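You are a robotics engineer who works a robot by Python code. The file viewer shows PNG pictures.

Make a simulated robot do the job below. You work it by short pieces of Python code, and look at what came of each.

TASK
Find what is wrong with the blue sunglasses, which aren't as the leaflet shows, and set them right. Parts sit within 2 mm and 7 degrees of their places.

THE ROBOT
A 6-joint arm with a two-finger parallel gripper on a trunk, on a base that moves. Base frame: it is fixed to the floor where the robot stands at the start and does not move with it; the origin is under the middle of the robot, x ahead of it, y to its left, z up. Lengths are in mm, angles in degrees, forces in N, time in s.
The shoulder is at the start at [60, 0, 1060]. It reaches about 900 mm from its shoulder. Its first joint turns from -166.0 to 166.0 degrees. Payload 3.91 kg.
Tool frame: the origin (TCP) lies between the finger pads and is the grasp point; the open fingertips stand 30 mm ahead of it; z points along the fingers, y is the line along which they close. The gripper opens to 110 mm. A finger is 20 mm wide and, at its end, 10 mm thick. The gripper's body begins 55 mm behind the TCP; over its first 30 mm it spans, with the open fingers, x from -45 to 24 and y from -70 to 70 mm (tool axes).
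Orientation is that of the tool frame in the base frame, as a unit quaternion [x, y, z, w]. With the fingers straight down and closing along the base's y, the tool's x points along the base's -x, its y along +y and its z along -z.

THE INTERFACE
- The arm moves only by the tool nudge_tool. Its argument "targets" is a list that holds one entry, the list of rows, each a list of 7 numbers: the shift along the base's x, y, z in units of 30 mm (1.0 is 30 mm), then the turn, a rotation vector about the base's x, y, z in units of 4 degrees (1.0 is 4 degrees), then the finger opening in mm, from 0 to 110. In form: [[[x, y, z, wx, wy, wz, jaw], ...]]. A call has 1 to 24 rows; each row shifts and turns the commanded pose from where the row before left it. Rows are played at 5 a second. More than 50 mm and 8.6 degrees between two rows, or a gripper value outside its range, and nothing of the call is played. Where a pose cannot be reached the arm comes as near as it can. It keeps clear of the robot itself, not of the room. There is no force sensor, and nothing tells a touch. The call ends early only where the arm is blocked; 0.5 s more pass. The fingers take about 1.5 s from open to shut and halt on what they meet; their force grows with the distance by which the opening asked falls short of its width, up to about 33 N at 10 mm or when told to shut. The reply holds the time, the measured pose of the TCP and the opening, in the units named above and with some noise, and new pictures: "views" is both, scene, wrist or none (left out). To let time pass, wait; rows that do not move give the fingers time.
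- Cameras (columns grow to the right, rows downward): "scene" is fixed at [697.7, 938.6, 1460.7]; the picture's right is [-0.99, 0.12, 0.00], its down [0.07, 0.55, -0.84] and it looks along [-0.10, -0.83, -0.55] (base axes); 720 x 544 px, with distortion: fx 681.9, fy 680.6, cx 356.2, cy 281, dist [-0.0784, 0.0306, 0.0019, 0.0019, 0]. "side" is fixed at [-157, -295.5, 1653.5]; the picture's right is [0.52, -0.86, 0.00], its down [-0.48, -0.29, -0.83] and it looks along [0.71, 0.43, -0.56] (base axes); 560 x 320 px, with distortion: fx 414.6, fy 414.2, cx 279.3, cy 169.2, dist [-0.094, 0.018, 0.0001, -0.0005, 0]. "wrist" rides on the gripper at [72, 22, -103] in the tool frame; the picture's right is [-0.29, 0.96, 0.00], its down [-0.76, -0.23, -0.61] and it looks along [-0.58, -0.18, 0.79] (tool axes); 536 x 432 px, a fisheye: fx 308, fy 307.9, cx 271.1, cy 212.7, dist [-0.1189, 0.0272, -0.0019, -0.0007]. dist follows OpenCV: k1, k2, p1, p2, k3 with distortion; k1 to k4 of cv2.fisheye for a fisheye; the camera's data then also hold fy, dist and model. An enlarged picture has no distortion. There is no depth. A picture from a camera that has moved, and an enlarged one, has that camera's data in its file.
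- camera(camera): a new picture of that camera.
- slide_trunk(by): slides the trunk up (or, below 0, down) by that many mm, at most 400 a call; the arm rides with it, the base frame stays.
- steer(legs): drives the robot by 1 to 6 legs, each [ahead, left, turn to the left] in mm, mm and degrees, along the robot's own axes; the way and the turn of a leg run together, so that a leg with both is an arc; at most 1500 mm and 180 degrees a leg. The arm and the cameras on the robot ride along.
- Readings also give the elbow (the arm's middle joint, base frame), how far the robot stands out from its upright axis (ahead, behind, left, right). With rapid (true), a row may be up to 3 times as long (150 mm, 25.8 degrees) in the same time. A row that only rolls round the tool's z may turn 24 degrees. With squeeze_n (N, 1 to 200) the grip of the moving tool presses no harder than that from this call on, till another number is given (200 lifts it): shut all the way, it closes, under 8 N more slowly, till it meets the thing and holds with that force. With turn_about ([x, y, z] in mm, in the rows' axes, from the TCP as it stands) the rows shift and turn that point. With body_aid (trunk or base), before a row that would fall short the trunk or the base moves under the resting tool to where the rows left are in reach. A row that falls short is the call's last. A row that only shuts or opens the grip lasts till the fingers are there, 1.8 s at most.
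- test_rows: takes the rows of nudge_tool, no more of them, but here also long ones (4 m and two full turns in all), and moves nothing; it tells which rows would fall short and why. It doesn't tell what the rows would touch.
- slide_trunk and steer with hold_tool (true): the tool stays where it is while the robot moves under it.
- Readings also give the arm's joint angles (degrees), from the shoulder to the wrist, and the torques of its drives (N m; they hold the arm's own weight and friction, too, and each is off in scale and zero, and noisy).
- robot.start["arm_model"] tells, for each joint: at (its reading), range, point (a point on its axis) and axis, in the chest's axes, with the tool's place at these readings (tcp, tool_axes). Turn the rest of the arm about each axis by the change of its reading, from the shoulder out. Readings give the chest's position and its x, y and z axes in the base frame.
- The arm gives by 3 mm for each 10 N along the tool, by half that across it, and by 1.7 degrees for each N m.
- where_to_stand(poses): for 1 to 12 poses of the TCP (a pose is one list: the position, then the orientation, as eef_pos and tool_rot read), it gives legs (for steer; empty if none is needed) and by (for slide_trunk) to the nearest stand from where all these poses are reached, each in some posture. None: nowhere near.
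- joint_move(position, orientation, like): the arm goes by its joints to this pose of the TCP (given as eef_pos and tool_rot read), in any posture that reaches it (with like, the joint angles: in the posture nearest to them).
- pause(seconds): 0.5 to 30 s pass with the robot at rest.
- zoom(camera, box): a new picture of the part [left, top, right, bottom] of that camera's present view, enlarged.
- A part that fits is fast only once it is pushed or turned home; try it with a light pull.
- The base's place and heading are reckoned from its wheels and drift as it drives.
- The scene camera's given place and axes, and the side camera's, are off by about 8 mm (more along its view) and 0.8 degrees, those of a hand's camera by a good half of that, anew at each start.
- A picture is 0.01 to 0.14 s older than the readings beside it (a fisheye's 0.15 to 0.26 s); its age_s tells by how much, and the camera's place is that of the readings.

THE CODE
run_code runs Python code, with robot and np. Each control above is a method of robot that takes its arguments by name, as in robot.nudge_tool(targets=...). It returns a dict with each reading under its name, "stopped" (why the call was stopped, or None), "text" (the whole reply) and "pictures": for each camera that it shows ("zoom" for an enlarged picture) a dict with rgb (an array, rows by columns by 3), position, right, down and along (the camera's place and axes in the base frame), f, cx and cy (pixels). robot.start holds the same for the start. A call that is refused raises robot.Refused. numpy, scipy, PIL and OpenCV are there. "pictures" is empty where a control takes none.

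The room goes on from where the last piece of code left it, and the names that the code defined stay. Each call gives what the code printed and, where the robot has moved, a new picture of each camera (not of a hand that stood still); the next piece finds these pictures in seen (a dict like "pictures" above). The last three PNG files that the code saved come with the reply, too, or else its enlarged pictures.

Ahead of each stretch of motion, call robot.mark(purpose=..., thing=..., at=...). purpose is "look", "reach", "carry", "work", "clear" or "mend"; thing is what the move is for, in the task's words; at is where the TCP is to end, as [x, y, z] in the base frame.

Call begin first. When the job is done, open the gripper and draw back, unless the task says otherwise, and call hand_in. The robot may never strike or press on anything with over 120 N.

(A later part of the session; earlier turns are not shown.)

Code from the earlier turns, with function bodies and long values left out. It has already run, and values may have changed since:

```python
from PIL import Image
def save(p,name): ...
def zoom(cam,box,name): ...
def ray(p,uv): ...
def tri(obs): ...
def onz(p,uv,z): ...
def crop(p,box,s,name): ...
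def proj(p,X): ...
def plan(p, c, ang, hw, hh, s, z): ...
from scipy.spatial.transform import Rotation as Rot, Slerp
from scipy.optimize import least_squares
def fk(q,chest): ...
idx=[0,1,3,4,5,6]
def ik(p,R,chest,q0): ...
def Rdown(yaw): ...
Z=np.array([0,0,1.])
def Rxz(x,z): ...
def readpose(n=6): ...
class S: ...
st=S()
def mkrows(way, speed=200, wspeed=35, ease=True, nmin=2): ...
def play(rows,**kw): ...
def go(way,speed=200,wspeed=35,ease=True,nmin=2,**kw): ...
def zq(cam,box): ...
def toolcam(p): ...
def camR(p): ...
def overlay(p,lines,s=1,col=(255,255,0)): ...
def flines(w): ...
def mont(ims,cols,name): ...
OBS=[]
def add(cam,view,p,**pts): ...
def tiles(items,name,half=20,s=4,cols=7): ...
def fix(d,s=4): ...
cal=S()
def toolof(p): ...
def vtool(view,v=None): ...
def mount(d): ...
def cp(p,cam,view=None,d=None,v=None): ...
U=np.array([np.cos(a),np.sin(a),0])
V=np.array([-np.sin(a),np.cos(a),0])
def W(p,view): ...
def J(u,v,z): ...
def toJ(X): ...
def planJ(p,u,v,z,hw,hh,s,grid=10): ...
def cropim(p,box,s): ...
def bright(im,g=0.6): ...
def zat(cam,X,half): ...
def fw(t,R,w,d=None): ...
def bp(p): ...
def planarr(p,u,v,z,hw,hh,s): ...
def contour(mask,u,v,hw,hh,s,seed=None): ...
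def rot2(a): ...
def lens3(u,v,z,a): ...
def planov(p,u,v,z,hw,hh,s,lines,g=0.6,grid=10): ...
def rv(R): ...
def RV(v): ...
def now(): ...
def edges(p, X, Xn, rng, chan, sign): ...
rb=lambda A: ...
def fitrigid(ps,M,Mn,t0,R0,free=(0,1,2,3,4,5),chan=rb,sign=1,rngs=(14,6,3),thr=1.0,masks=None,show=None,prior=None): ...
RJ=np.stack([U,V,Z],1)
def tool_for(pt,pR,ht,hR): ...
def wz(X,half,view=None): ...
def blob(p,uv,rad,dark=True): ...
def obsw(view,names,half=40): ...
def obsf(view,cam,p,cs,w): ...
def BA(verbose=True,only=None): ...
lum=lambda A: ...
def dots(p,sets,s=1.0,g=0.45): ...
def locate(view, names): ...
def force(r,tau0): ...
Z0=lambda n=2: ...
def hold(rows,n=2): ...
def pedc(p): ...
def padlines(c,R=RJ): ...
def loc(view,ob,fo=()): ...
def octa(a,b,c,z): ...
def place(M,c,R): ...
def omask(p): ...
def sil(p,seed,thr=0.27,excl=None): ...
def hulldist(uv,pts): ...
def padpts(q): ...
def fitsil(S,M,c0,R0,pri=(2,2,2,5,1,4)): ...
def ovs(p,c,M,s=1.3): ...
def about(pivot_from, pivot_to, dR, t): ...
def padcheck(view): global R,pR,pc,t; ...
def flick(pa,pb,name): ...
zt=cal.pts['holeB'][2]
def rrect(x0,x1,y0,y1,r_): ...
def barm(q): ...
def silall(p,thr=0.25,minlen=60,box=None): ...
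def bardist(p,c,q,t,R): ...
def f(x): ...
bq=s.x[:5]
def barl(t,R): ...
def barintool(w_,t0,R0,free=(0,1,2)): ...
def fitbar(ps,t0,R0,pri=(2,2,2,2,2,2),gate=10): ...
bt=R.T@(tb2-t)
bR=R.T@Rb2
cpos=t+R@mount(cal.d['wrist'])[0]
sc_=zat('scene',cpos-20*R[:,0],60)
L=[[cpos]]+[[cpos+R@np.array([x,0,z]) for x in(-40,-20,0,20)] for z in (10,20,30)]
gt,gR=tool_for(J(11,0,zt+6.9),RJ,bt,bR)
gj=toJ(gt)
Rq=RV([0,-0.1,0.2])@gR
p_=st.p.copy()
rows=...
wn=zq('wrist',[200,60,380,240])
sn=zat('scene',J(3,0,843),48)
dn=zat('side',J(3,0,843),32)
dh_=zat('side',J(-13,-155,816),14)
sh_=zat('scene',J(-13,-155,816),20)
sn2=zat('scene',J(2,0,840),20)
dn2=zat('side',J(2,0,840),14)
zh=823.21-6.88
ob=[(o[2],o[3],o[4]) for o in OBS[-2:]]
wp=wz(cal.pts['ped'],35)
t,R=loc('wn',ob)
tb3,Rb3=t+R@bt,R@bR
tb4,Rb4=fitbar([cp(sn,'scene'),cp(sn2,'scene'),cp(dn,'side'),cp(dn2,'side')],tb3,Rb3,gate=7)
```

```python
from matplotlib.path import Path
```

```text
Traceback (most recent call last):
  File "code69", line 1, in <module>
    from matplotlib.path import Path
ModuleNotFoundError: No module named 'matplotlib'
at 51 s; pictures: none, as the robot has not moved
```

```python
def box3(c0,c1): return np.array([(x,y,z) for x in(c0[0],c1[0]) for y in(c0[1],c1[1]) for z in(c0[2],c1[2])],float)
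def Jb(a_,b_): return np.array([J(*x) for x in box3(a_,b_)])
def occl(t,R,w):
    O=[Jb((-13.5,66,838),(2,73.5,965)),Jb((-13.5,-73.5,838),(2,-66,941)),Jb((-24,-14.5,836),(-10.5,-7.5,845.5)),Jb((-24,7.5,836),(-10.5,14.5,845.5)),Jb((-36,66,960),(2,73.5,984))]
    for s_ in (1,-1):
        O.append(box3((-10.7,s_*(w/2-0.3),5),(10.7,s_*(w/2+10.7),30.6))@R.T+t);O.append(box3((-12,s_*(w/2-0.3),-60),(12,s_*(w/2+15),8))@R.T+t)
    return O
def vis(p,c,O,m=2.5):
    k=np.ones(len(c),bool)
    for o in O:
        if ((o-p['position'])@p['along']).min()<3: continue
        k&=hulldist(proj(p,o),c)>m
    return c[k]
def fitbar(ps,t0,R0,O,pri=(2,2,2,.5,.5,.5),gate=14,show=None):
    Sx=[(p,vis(p,silall(p,minlen=25),O)) for p in ps];Sx=[(p,c[np.abs(bardist(p,c,bq,t0,R0))<gate]) for p,c in Sx]
    un=lambda x:(t0+x[:3],RV(x[3:])@R0)
    x=np.zeros(6)
    for fs in (3,0.8): s=least_squares(lambda x:np.r_[np.concatenate([bardist(p,c,bq,*un(x)) for p,c in Sx]),x/np.array(pri)],x,loss='cauchy',f_scale=fs);x=s.x
    t_,R_=un(x);print('bar',toJ(t_),'att u,v,z',(RJ.T@rv(R_@RJ.T)).round(2),'med',np.median(np.abs(s.fun)).round(2),[len(c) for p,c in Sx],'peg',toJ(t_+R_@np.array([-11.2,0,-6.9])))
    if show: mont([ovs(p,c,barl(t_,R_),1.3) for p,c in Sx],2,show)
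    return t_,R_
dn3=zat('side',J(5,10,845),24)
tb4,Rb4=fitbar([cp(sn,'scene'),cp(sn2,'scene'),cp(dn3,'side'),cp(dn2,'side')],tb3,Rb3,occl(t,R,3.7),show='a.png')
```

```text
bar [ 11.17  -1.13 852.3 ] att u,v,z [-0.5   2.04 -0.28] med 0.62 [72, 110, 72, 79] peg [-2.7000e-01 -1.1400e+00  8.4581e+02]
at 51 s; pictures: a.png
```

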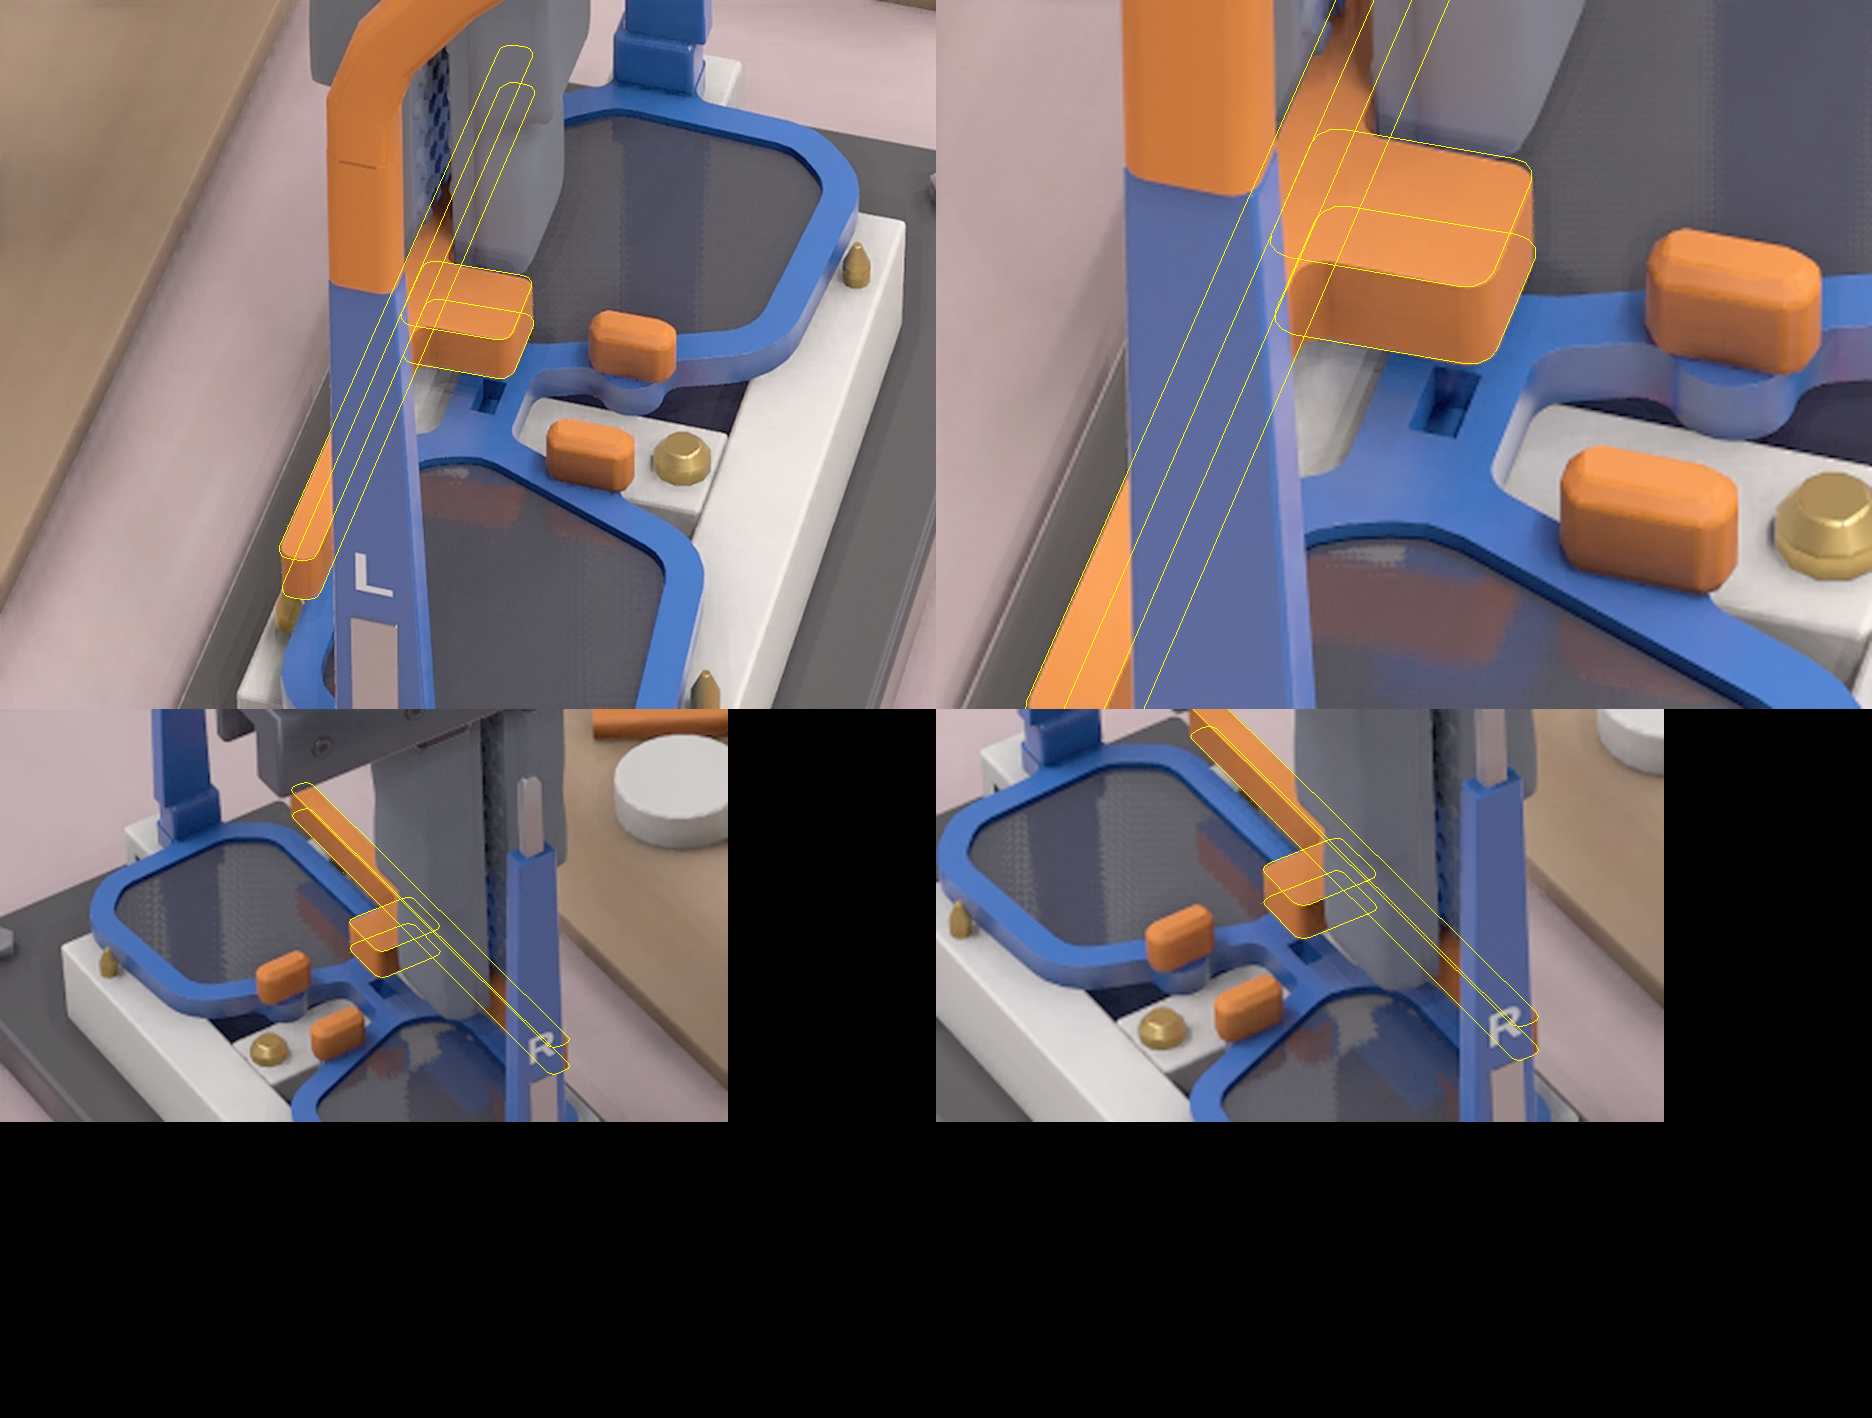

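```python
peg=tb4+Rb4@np.array([-11.2,0,-6.9])
p1,R1=about(peg,J(0.3,-0.25,840.3),RV(0.4*U-0.4*V+0.25*Z),t)
tprev=t;pprev=st.p.copy()
r=play(hold(mkrows([(p1,R1,0)],speed=12,nmin=3),2))
def barcheck(t0,R0):
    tt,Rt=now();ps=[cp(zat('scene',J(3,0,843),48),'scene'),cp(zat('scene',J(2,0,840),20),'scene'),cp(zat('side',J(5,10,845),24),'side'),cp(zat('side',J(2,0,840),14),'side')]
    a_,b_=fitbar(ps,t0,R0,occl(tt,Rt,3.7),show='a.png');return a_,b_,ps
tb5,Rb5,ps5=barcheck(tb4+st.p-pprev,Rb4)
```

```text
t 52.9 cmd [625.2  271.5  872.43] meas [626.2 270.5 874.7] err [ 1.   -1.    2.27] rot err [ 0.2   0.22 -0.24] grip 3.7 stopped None
  q [-9.9, 49.6, 0.0, 80.5, 0.5, 49.9, -57.2] tau [-0.44, -18.53, -0.43, -4.75, -0.02, 0.05, -0.03]
cam-read [627.23 270.79 874.55] J [ 12.63 -18.01 874.55] read J [ 11.8  -18.68 874.7 ] cmd J [ 10.48 -18.15 872.43] rot err [ 0.13  0.23 -0.31]
bar [1.3310e+01 5.2000e-01 8.4754e+02] att u,v,z [ 0.03  2.04 -0.41] med 0.66 [75, 25, 68, 84] peg [1.8700e+00 6.0000e-01 8.4104e+02]
at 53 s; pictures: scene, wrist, side, a.png
```

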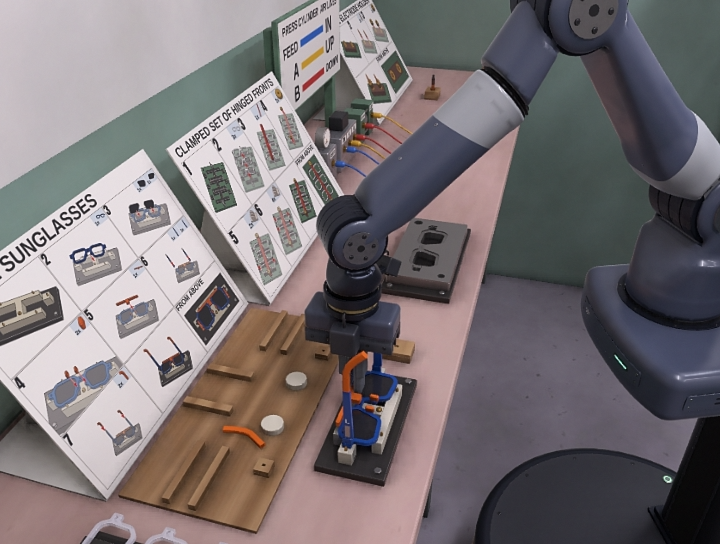

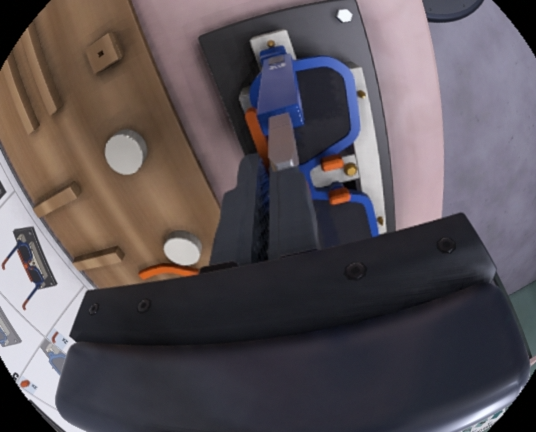

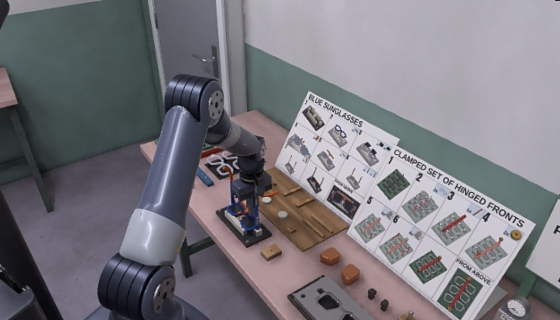

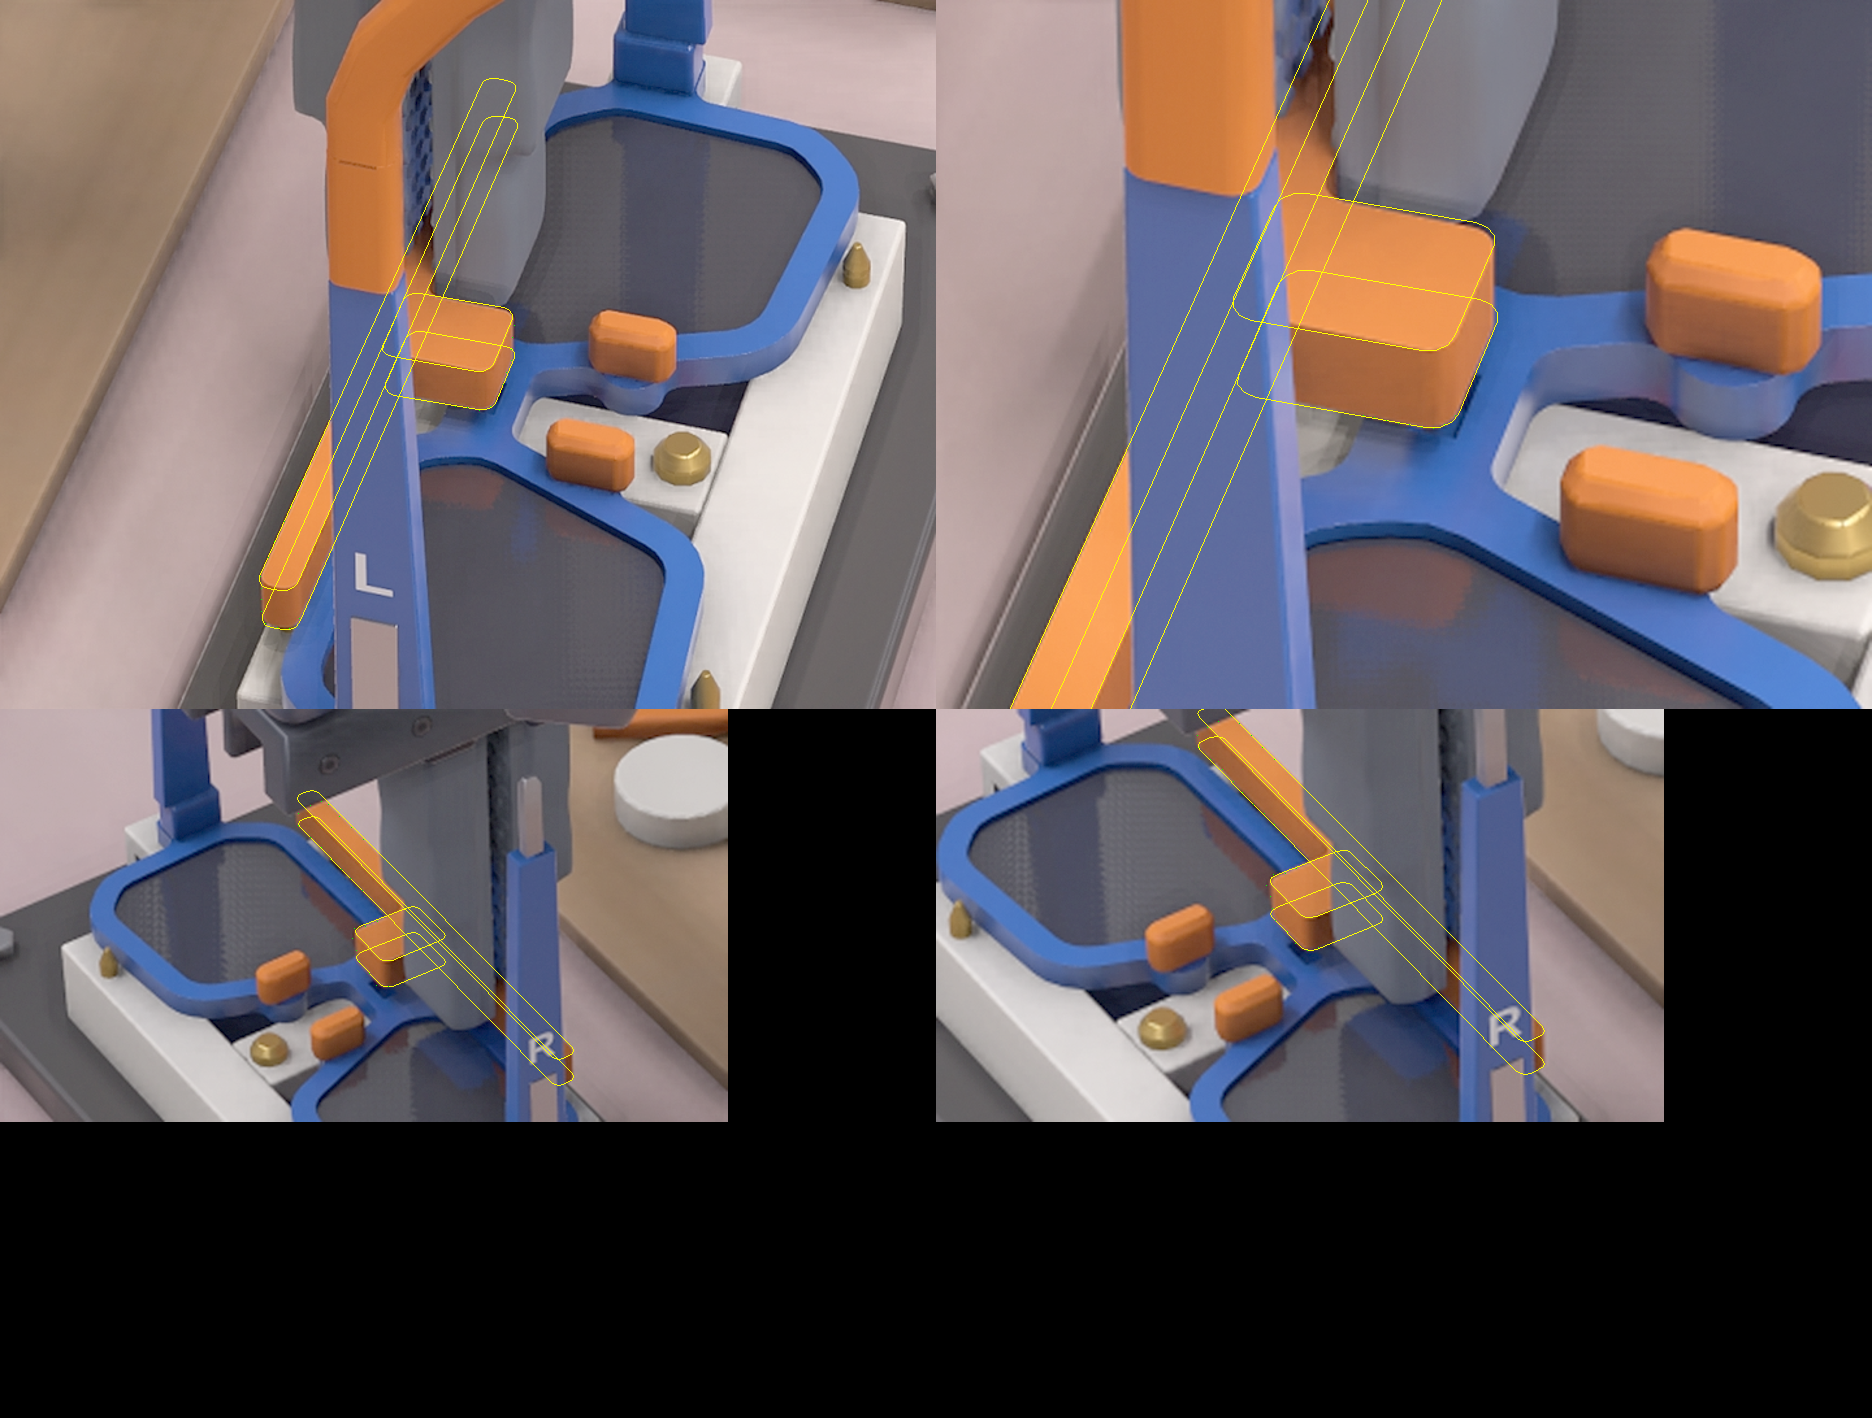

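```python
np.set_printoptions(suppress=True,linewidth=200)
def ikx(p,R,chest,q0):
    def f(x):
        q=np.zeros(7);q[idx]=x;pp,RR,_=fk(q,chest)
        return np.r_[pp-p,200*Rot.from_matrix(RR@R.T).as_rotvec()]
    return least_squares(f,np.array(q0)[idx]).x
ch=np.mean([l[2]['chest position'] for l in st.log],0);prev=None
for p,R_,r_ in st.log:
    qc=ikx(p,R_,ch,r_['joint angles']);qm=np.array(r_['joint angles'])[idx]
    print(r_['time_s'],'dq',(qc-prev).round(1) if prev is not None else '','err',(qm-qc).round(2),'pos',(np.array(r_['eef_pos'])-p).round(1),'chest',r_['chest position']);prev=qc
```

```text
5.2 dq  err [ 0.09  0.01 -0.03  0.04  0.12 -0.2 ] pos [ 0.2 -1.2 -1.2] chest [77.6, 184.0, 1060.2]
7.7 dq [  8.7  29.9 -16.3  -0.  -13.7 -34.3] err [-0.08 -0.32  0.04 -0.15  0.48  0.35] pos [ 0.4 -1.   1.9] chest [78.0, 183.9, 1060.2]
9.3 dq [-0.2  1.7  0.9  0.2 -2.8 -0.3] err [-0.1  -0.32  0.17 -0.06  0.17  0.28] pos [-0.2 -0.7  1.3] chest [78.1, 183.9, 1060.2]
10.7 dq [-0. -0.  0. -0.  0.  0.] err [ 0.1  -0.22 -0.03  0.44  0.47 -0.12] pos [-0.2 -0.9  1.2] chest [78.1, 183.8, 1060.2]
13.2 dq [ -6.7 -15.8  25.7  -0.2  -9.8   9.9] err [-0.01 -0.16 -0.18 -0.02  0.52 -0.14] pos [-0.  -1.9  0.7] chest [77.8, 184.0, 1060.2]
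14.5 dq [-0.   1.   0.5  0.3 -1.6  0.2] err [ 0.13 -0.16  0.08  0.31  0.2  -0.45] pos [-0.6 -1.6 -0. ] chest [77.8, 184.0, 1060.2]
15.0 dq [ 0.   0.1 -0.2  0.   0.  -0.1] err [ 0.11 -0.01 -0.16  0.31  0.29 -0.21] pos [ 1.4 -1.1  0.5] chest [77.7, 184.0, 1060.3]
16.0 dq [ 0.  0.  0. -0.  0. -0.] err [ 0.11 -0.11 -0.06  0.31  0.39 -0.21] pos [ 1.1 -1.4  0.8] chest [77.7, 184.0, 1060.2]
17.1 dq [ 0.7 -0.7  0.7  0.   0.  -0.7] err [ 0.01 -0.12 -0.03  0.01  0.27 -0.01] pos [-0.7 -1.  -0.3] chest [77.8, 184.0, 1060.2]
18.2 dq [ 0.   1.1  0.   0.  -1.1 -0. ] err [-0.09 -0.61  0.13  0.01  0.4   0.1 ] pos [-0.5  0.2  5.4] chest [77.2, 184.0, 1060.4]
18.9 dq [ 0.   0.5  0.   0.  -0.5 -0. ] err [-0.09 -1.    0.02  0.    0.9   0.1 ] pos [-0.6  0.2  9.2] chest [76.5, 184.2, 1059.7]
22.0 dq [ -6.4  21.3 -46.8  -0.3  25.4   4.1] err [-0.16 -0.34  0.5  -0.11 -0.24  0.47] pos [-0.7 -0.3 -0.8] chest [78.4, 185.6, 1059.5]
23.5 dq [ 0.   1.6 -0.4  0.2 -1.1 -0.3] err [-0.06 -0.37  0.32  0.05 -0.17  0.11] pos [0.3 0.2 0.6] chest [78.5, 185.6, 1059.5]
25.1 dq [ 0.   0.   0.4  0.  -0.4  0.2] err [-0.08 -0.27  0.25 -0.06  0.1  -0.01] pos [ 1.2 -0.6  0.9] chest [78.5, 185.6, 1059.5]
28.6 dq [  1.4 -23.   41.5  -0.3 -18.7  -1.1] err [ 0.13  0.1  -0.46  0.41  0.59 -0.2 ] pos [ 2.4  0.5 -0.3] chest [78.1, 185.4, 1059.5]
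30.3 dq [-0.4  0.6  0.2 -1.3 -0.5  1.3] err [-0.04 -0.13 -0.17  0.09  0.34  0.02] pos [ 1.1 -0.5  0.9] chest [78.1, 185.4, 1059.5]
31.6 dq [ 0.   0.5 -0.  -0.  -0.5 -0. ] err [ 0.03 -0.36  0.17  0.1   0.22  0.04] pos [-0.1 -1.   1.9] chest [78.1, 185.4, 1059.5]
32.5 dq [-0.   0.1 -0.2  0.   0.1  0. ] err [-0.05 -0.31  0.21  0.1   0.23  0.12] pos [-0.2  0.5  1.4] chest [78.1, 185.4, 1059.5]
33.8 dq [ 0.   0.9  0.  -0.  -0.9  0. ] err [ 0.25 -0.77 -0.32  0.72  1.23 -0.61] pos [ 1.1 -1.4  6.8] chest [76.6, 184.4, 1060.2]
35.1 dq [-0.  -1.1 -0.   0.   1.1 -0. ] err [-0.05 -0.2   0.12  0.1   0.22  0.13] pos [0.2 1.1 0.6] chest [78.6, 184.9, 1059.2]
36.2 dq [ 0.   0.4  0.  -0.  -0.4  0. ] err [ 0.05 -0.28  0.    0.1   0.41  0.01] pos [ 1.1 -0.4  2.6] chest [78.5, 184.8, 1059.3]
38.0 dq [ 0.4 -1.6  0.2  1.3  1.1 -1.3] err [-0.12 -0.38  0.25  0.01 -0.04  0.25] pos [-1.1 -0.   0.8] chest [78.5, 184.9, 1059.2]
39.7 dq [ 0.   1.6  0.  -0.  -1.7 -0. ] err [ 0.05 -1.21 -0.07  0.11  0.91  0.18] pos [-0.3 -0.9  9.1] chest [76.5, 184.1, 1059.7]
44.0 dq [ 19.5  -9.5  20.7   0.  -11.1  70.5] err [-0.03 -0.33  0.18  0.36 -0.14 -0.12] pos [-0.  -0.1  1.1] chest [78.3, 184.3, 1060.1]
45.6 dq [-0.1  2.6  0.  -0.4 -2.3  0.1] err [ 0.28 -0.11 -0.04  0.73  0.25 -0.96] pos [-0.9 -2.5 -0.4] chest [78.4, 184.3, 1060.1]
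46.7 dq [-0.1 -0.2  0.2  0.  -0.2  0.2] err [ 0.14 -0.27  0.18  0.49 -0.01 -0.49] pos [-0.9 -1.  -0.4] chest [78.4, 184.3, 1060.2]
51.4 dq [-14.5   6.4 -22.6   0.5  16.7 -75.5] err [ 0.13 -0.29  0.19  0.    0.15 -0.24] pos [ 0.4 -2.1  0.2] chest [78.6, 184.6, 1060.1]
52.9 dq [ 0.   0.5  0.3  0.2 -1.4 -0.4] err [ 0.22 -0.17 -0.15  0.25  0.42 -0.18] pos [ 1.  -1.   2.3] chest [78.6, 184.6, 1060.1]
at 53 s; pictures: none, as the robot has not moved
```

```python
def dq(p1,R1): 
    q=st.r['joint angles'];return (ikx(p1,R1,ch,q)-ikx(st.p,st.R,ch,q)).round(2)
p1=st.p-1.57*U-0.85*V-1.7*Z;print(dq(p1,st.R))
pprev=st.p.copy();tau0=np.array(st.r['joint torques'])
r=play(hold(mkrows([(p1,st.R,0)],speed=6,nmin=2,ease=False),2));print(force(r,tau0))
tb6,Rb6,ps6=barcheck(tb5+st.p-pprev,Rb5)
```

```text
[-0.02 -0.    0.42  0.   -0.42  0.01]
t 54.0 cmd [623.42 271.33 870.73] meas [624.4 268.7 870.6] err [ 0.98 -2.63 -0.13] rot err [ 0.2   0.22 -0.24] grip 3.7 stopped None
  q [-9.9, 49.6, 0.0, 80.9, 0.5, 49.4, -57.3] tau [-0.44, -17.82, -0.36, -4.86, -0.06, 0.1, -0.01]
[-0.7 -0.4  1.6]
cam-read [624.83 268.67 872.18] J [ 11.26 -20.9  872.18] read J [ 10.85 -21.04 870.6 ] cmd J [  8.91 -19.   870.73] rot err [ 0.08  0.14 -0.35]
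bar [ 12.11  -0.69 845.76] att u,v,z [ 0.19  1.57 -0.2 ] med 0.59 [74, 94, 68, 84] peg [  0.73  -0.63 839.17]
at 54 s; pictures: scene, wrist, side, a.png
```

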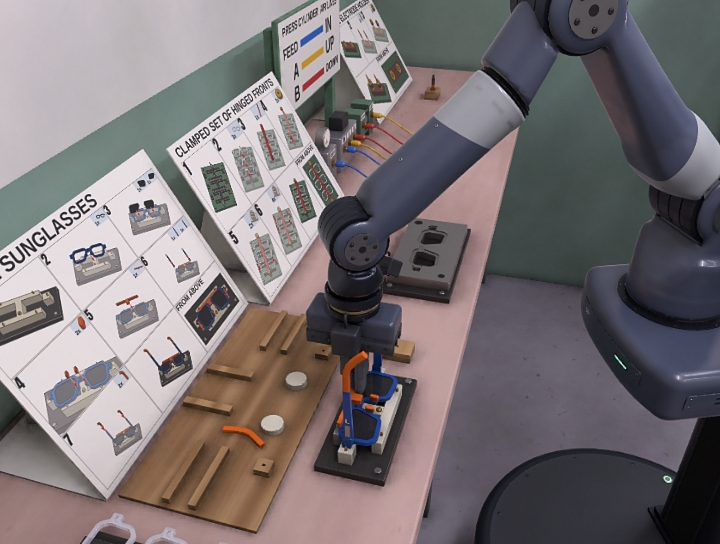

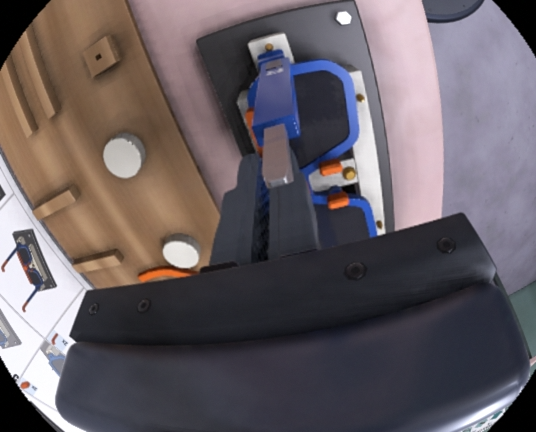

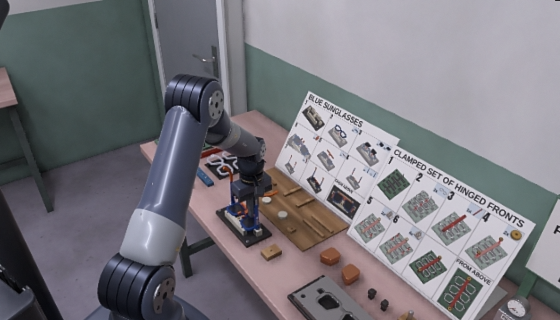

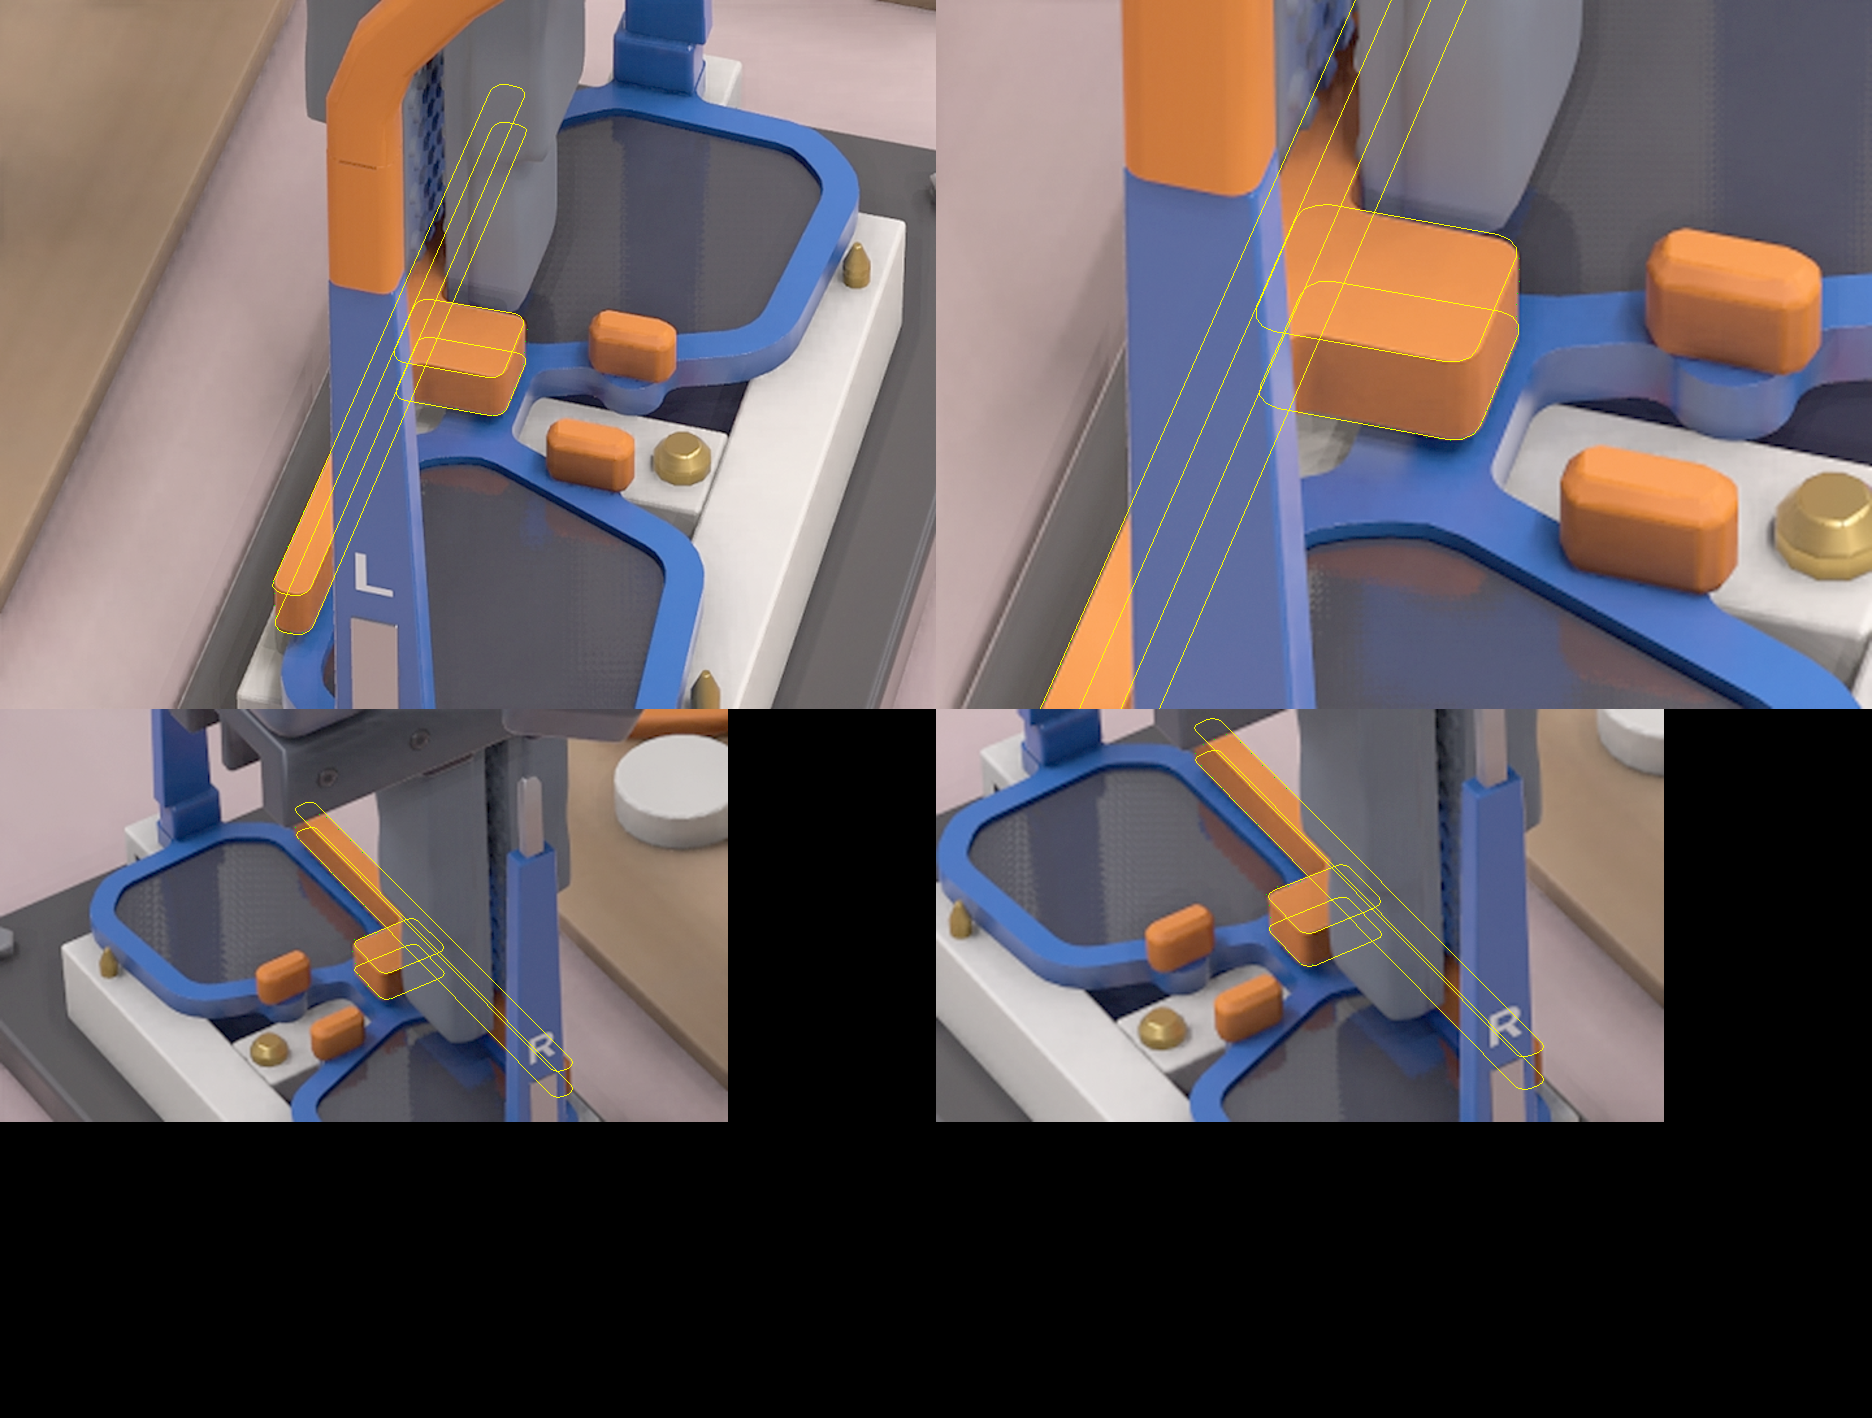

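```python
p1=st.p-0.47*U+0.4*V-0.3*Z;p2=p1-1.9*Z;print(dq(p1,st.R),dq(p2,st.R))
pprev=st.p.copy();tau0=np.array(st.r['joint torques'])
rows=[[*((p1-st.p)/30),0,0,0,0],[*((p2-p1)/60),0,0,0,0],[*((p2-p1)/60),0,0,0,0]]
r=play(hold([[float(x) for x in q] for q in rows],2));print(force(r,tau0))
tb7,Rb7,ps7=barcheck(tb6+st.p-pprev,Rb6)
```

```text
[-0.07  0.01  0.04  0.   -0.06  0.07] [-0.07  0.23  0.05  0.   -0.28  0.07]
t 55.1 cmd [623.14 271.89 868.53] meas [624.  271.1 869.5] err [ 0.86 -0.79  0.97] rot err [ 0.2   0.22 -0.24] grip 3.7 stopped None
  q [-10.1, 49.8, 0.0, 81.0, 0.5, 49.2, -57.0] tau [-0.65, -18.37, -0.41, -4.68, -0.03, 0.03, 0.01]
[ 0.9  0.1 -1.3]
cam-read [625.11 271.78 869.08] J [ 10.29 -17.93 869.08] read J [  9.54 -18.99 869.5 ] cmd J [  8.44 -18.6  868.53] rot err [ 0.13  0.19 -0.32]
bar [ 10.73   0.99 843.75] att u,v,z [-0.    1.15 -0.12] med 0.52 [70, 80, 69, 84] peg [ -0.6    1.01 837.08]
at 55 s; pictures: scene, wrist, side, a.png
```

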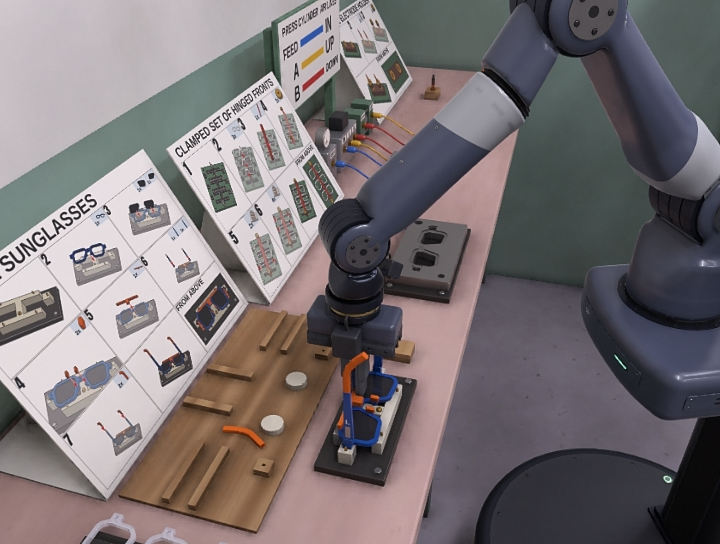

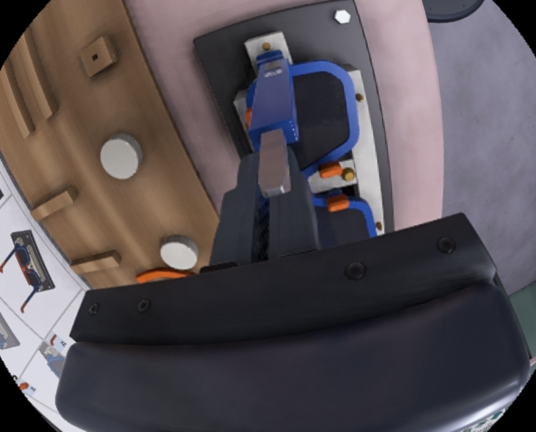

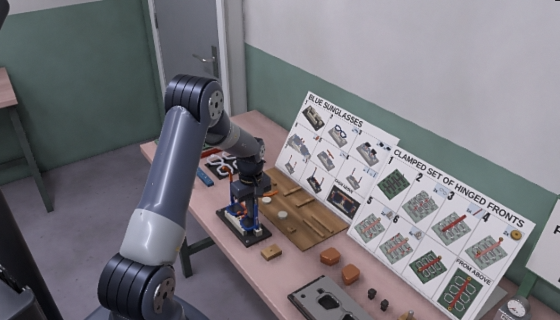

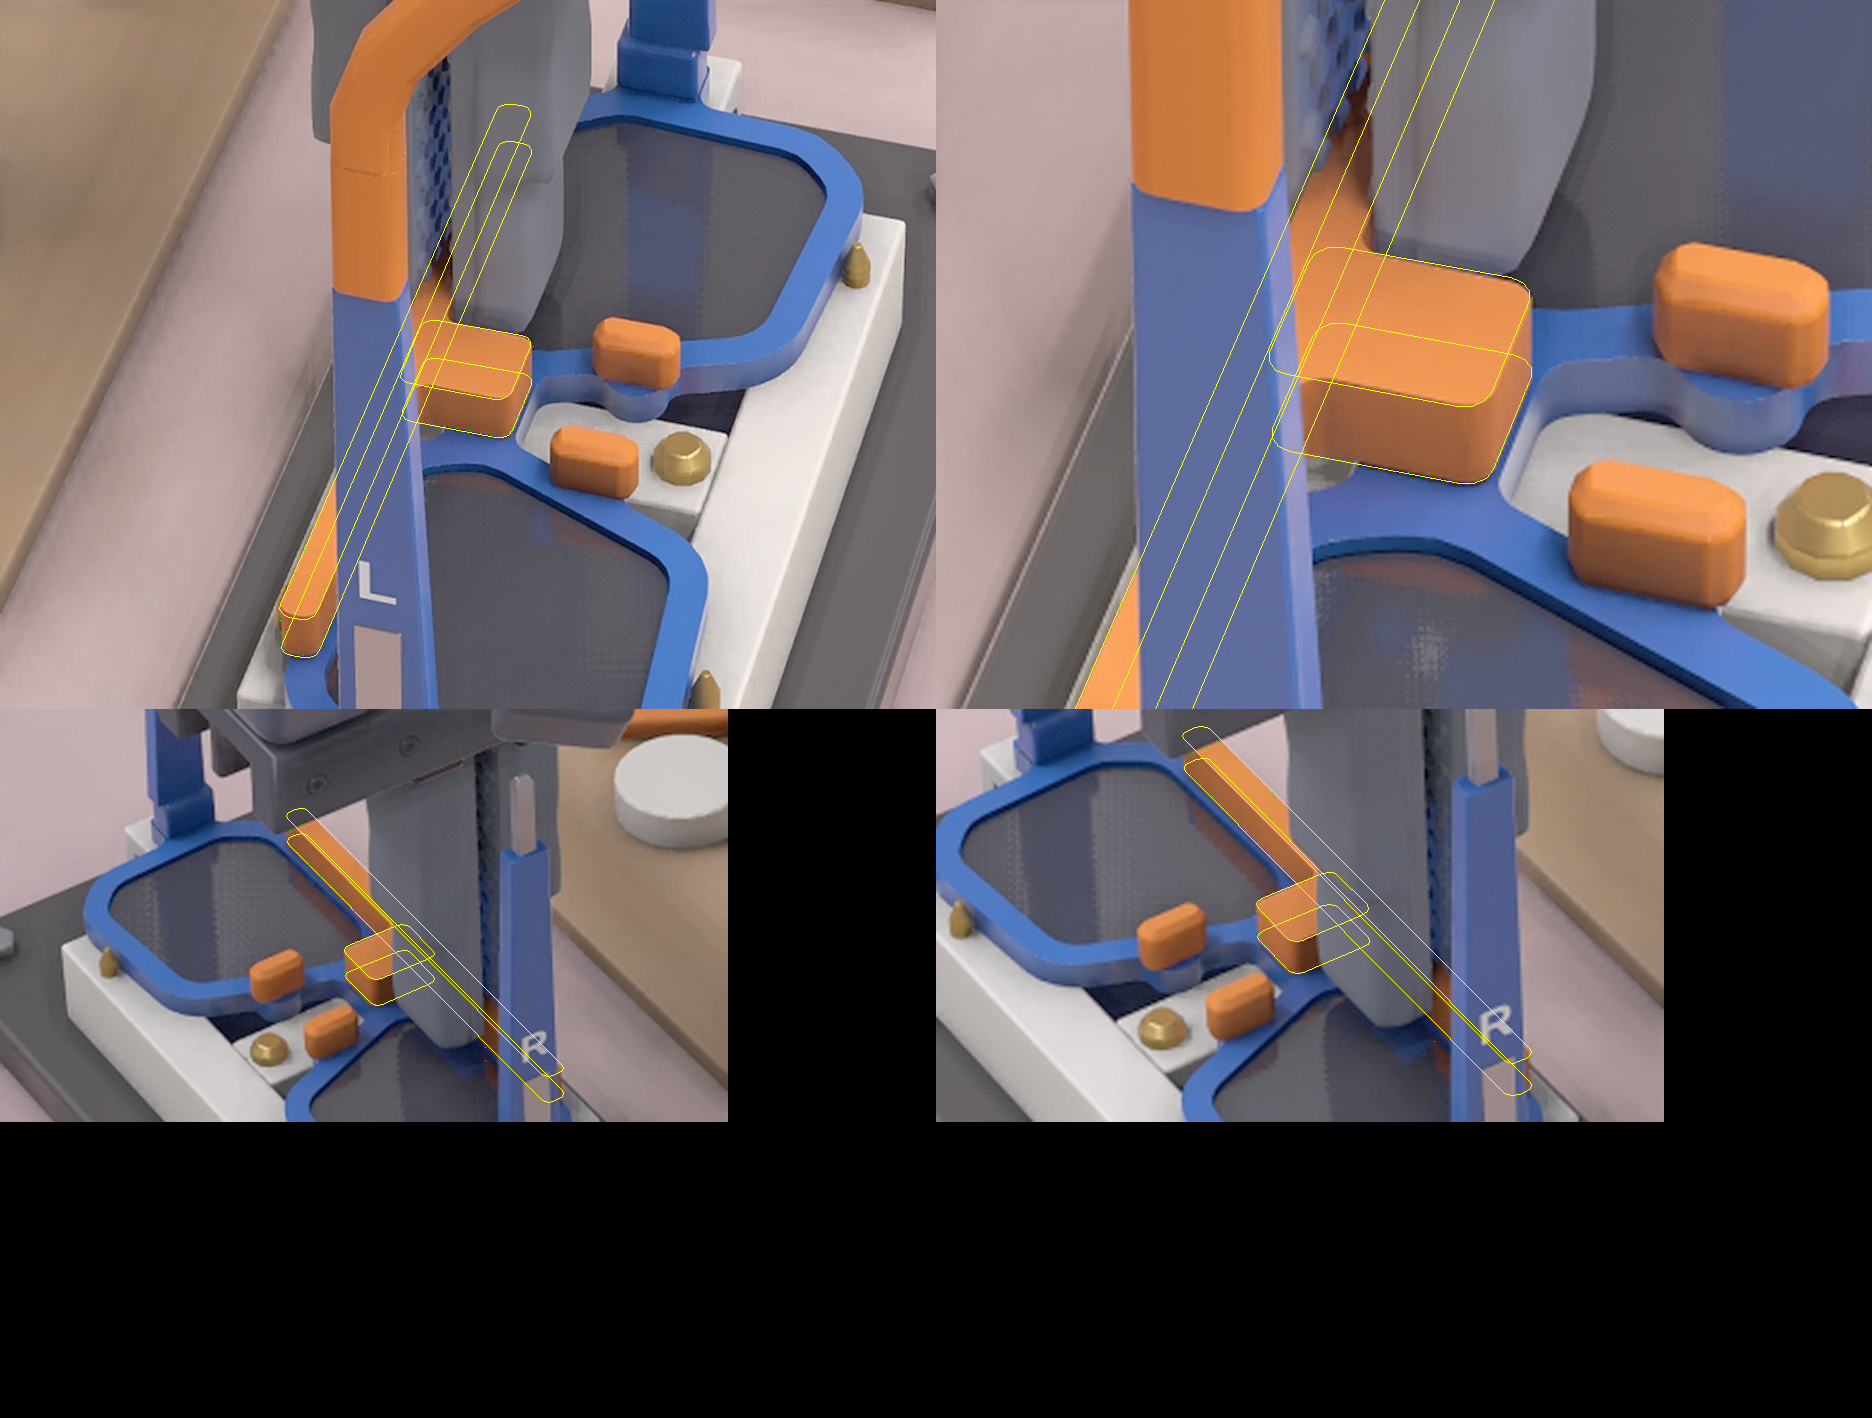

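```python
robot.mark(purpose='work',thing='brow bar of the blue sunglasses',at=list(map(float,J(10,-18,868))))
pre=st.p.copy();tau0=np.array(st.r['joint torques'])
r=play(hold(mkrows([(pre-8*Z+0.3*U-0.3*V,st.R,0)],speed=12,ease=False),2));print(force(r,tau0))
tb8,Rb8,ps8=barcheck(tb7,Rb7)
sA=zat('scene',J(-5,0,850),55)
```

```text
t 56.4 cmd [623.3  271.49 860.53] meas [623.1 270.4 868.9] err [-0.2  -1.09  8.37] rot err [ 0.16  0.07 -0.24] grip 3.7 stopped None
  q [-10.0, 50.0, 0.0, 80.9, 0.6, 49.0, -57.2] tau [0.8, -10.16, -0.53, -0.92, -0.47, -0.11, -0.02]
[-2.   2.2 16.8]
cam-read [624.86 271.54 868.49] J [ 10.16 -18.24 868.49] read J [  8.98 -19.98 868.9 ] cmd J [  8.74 -18.9  860.53] rot err [ 0.22  0.05 -0.32]
bar [ 11.01   0.56 843.44] att u,v,z [-0.23  1.36 -0.16] med 0.55 [68, 74, 64, 78] peg [ -0.35   0.56 836.81]
at 56 s; pictures: scene, wrist, side, a.png
```

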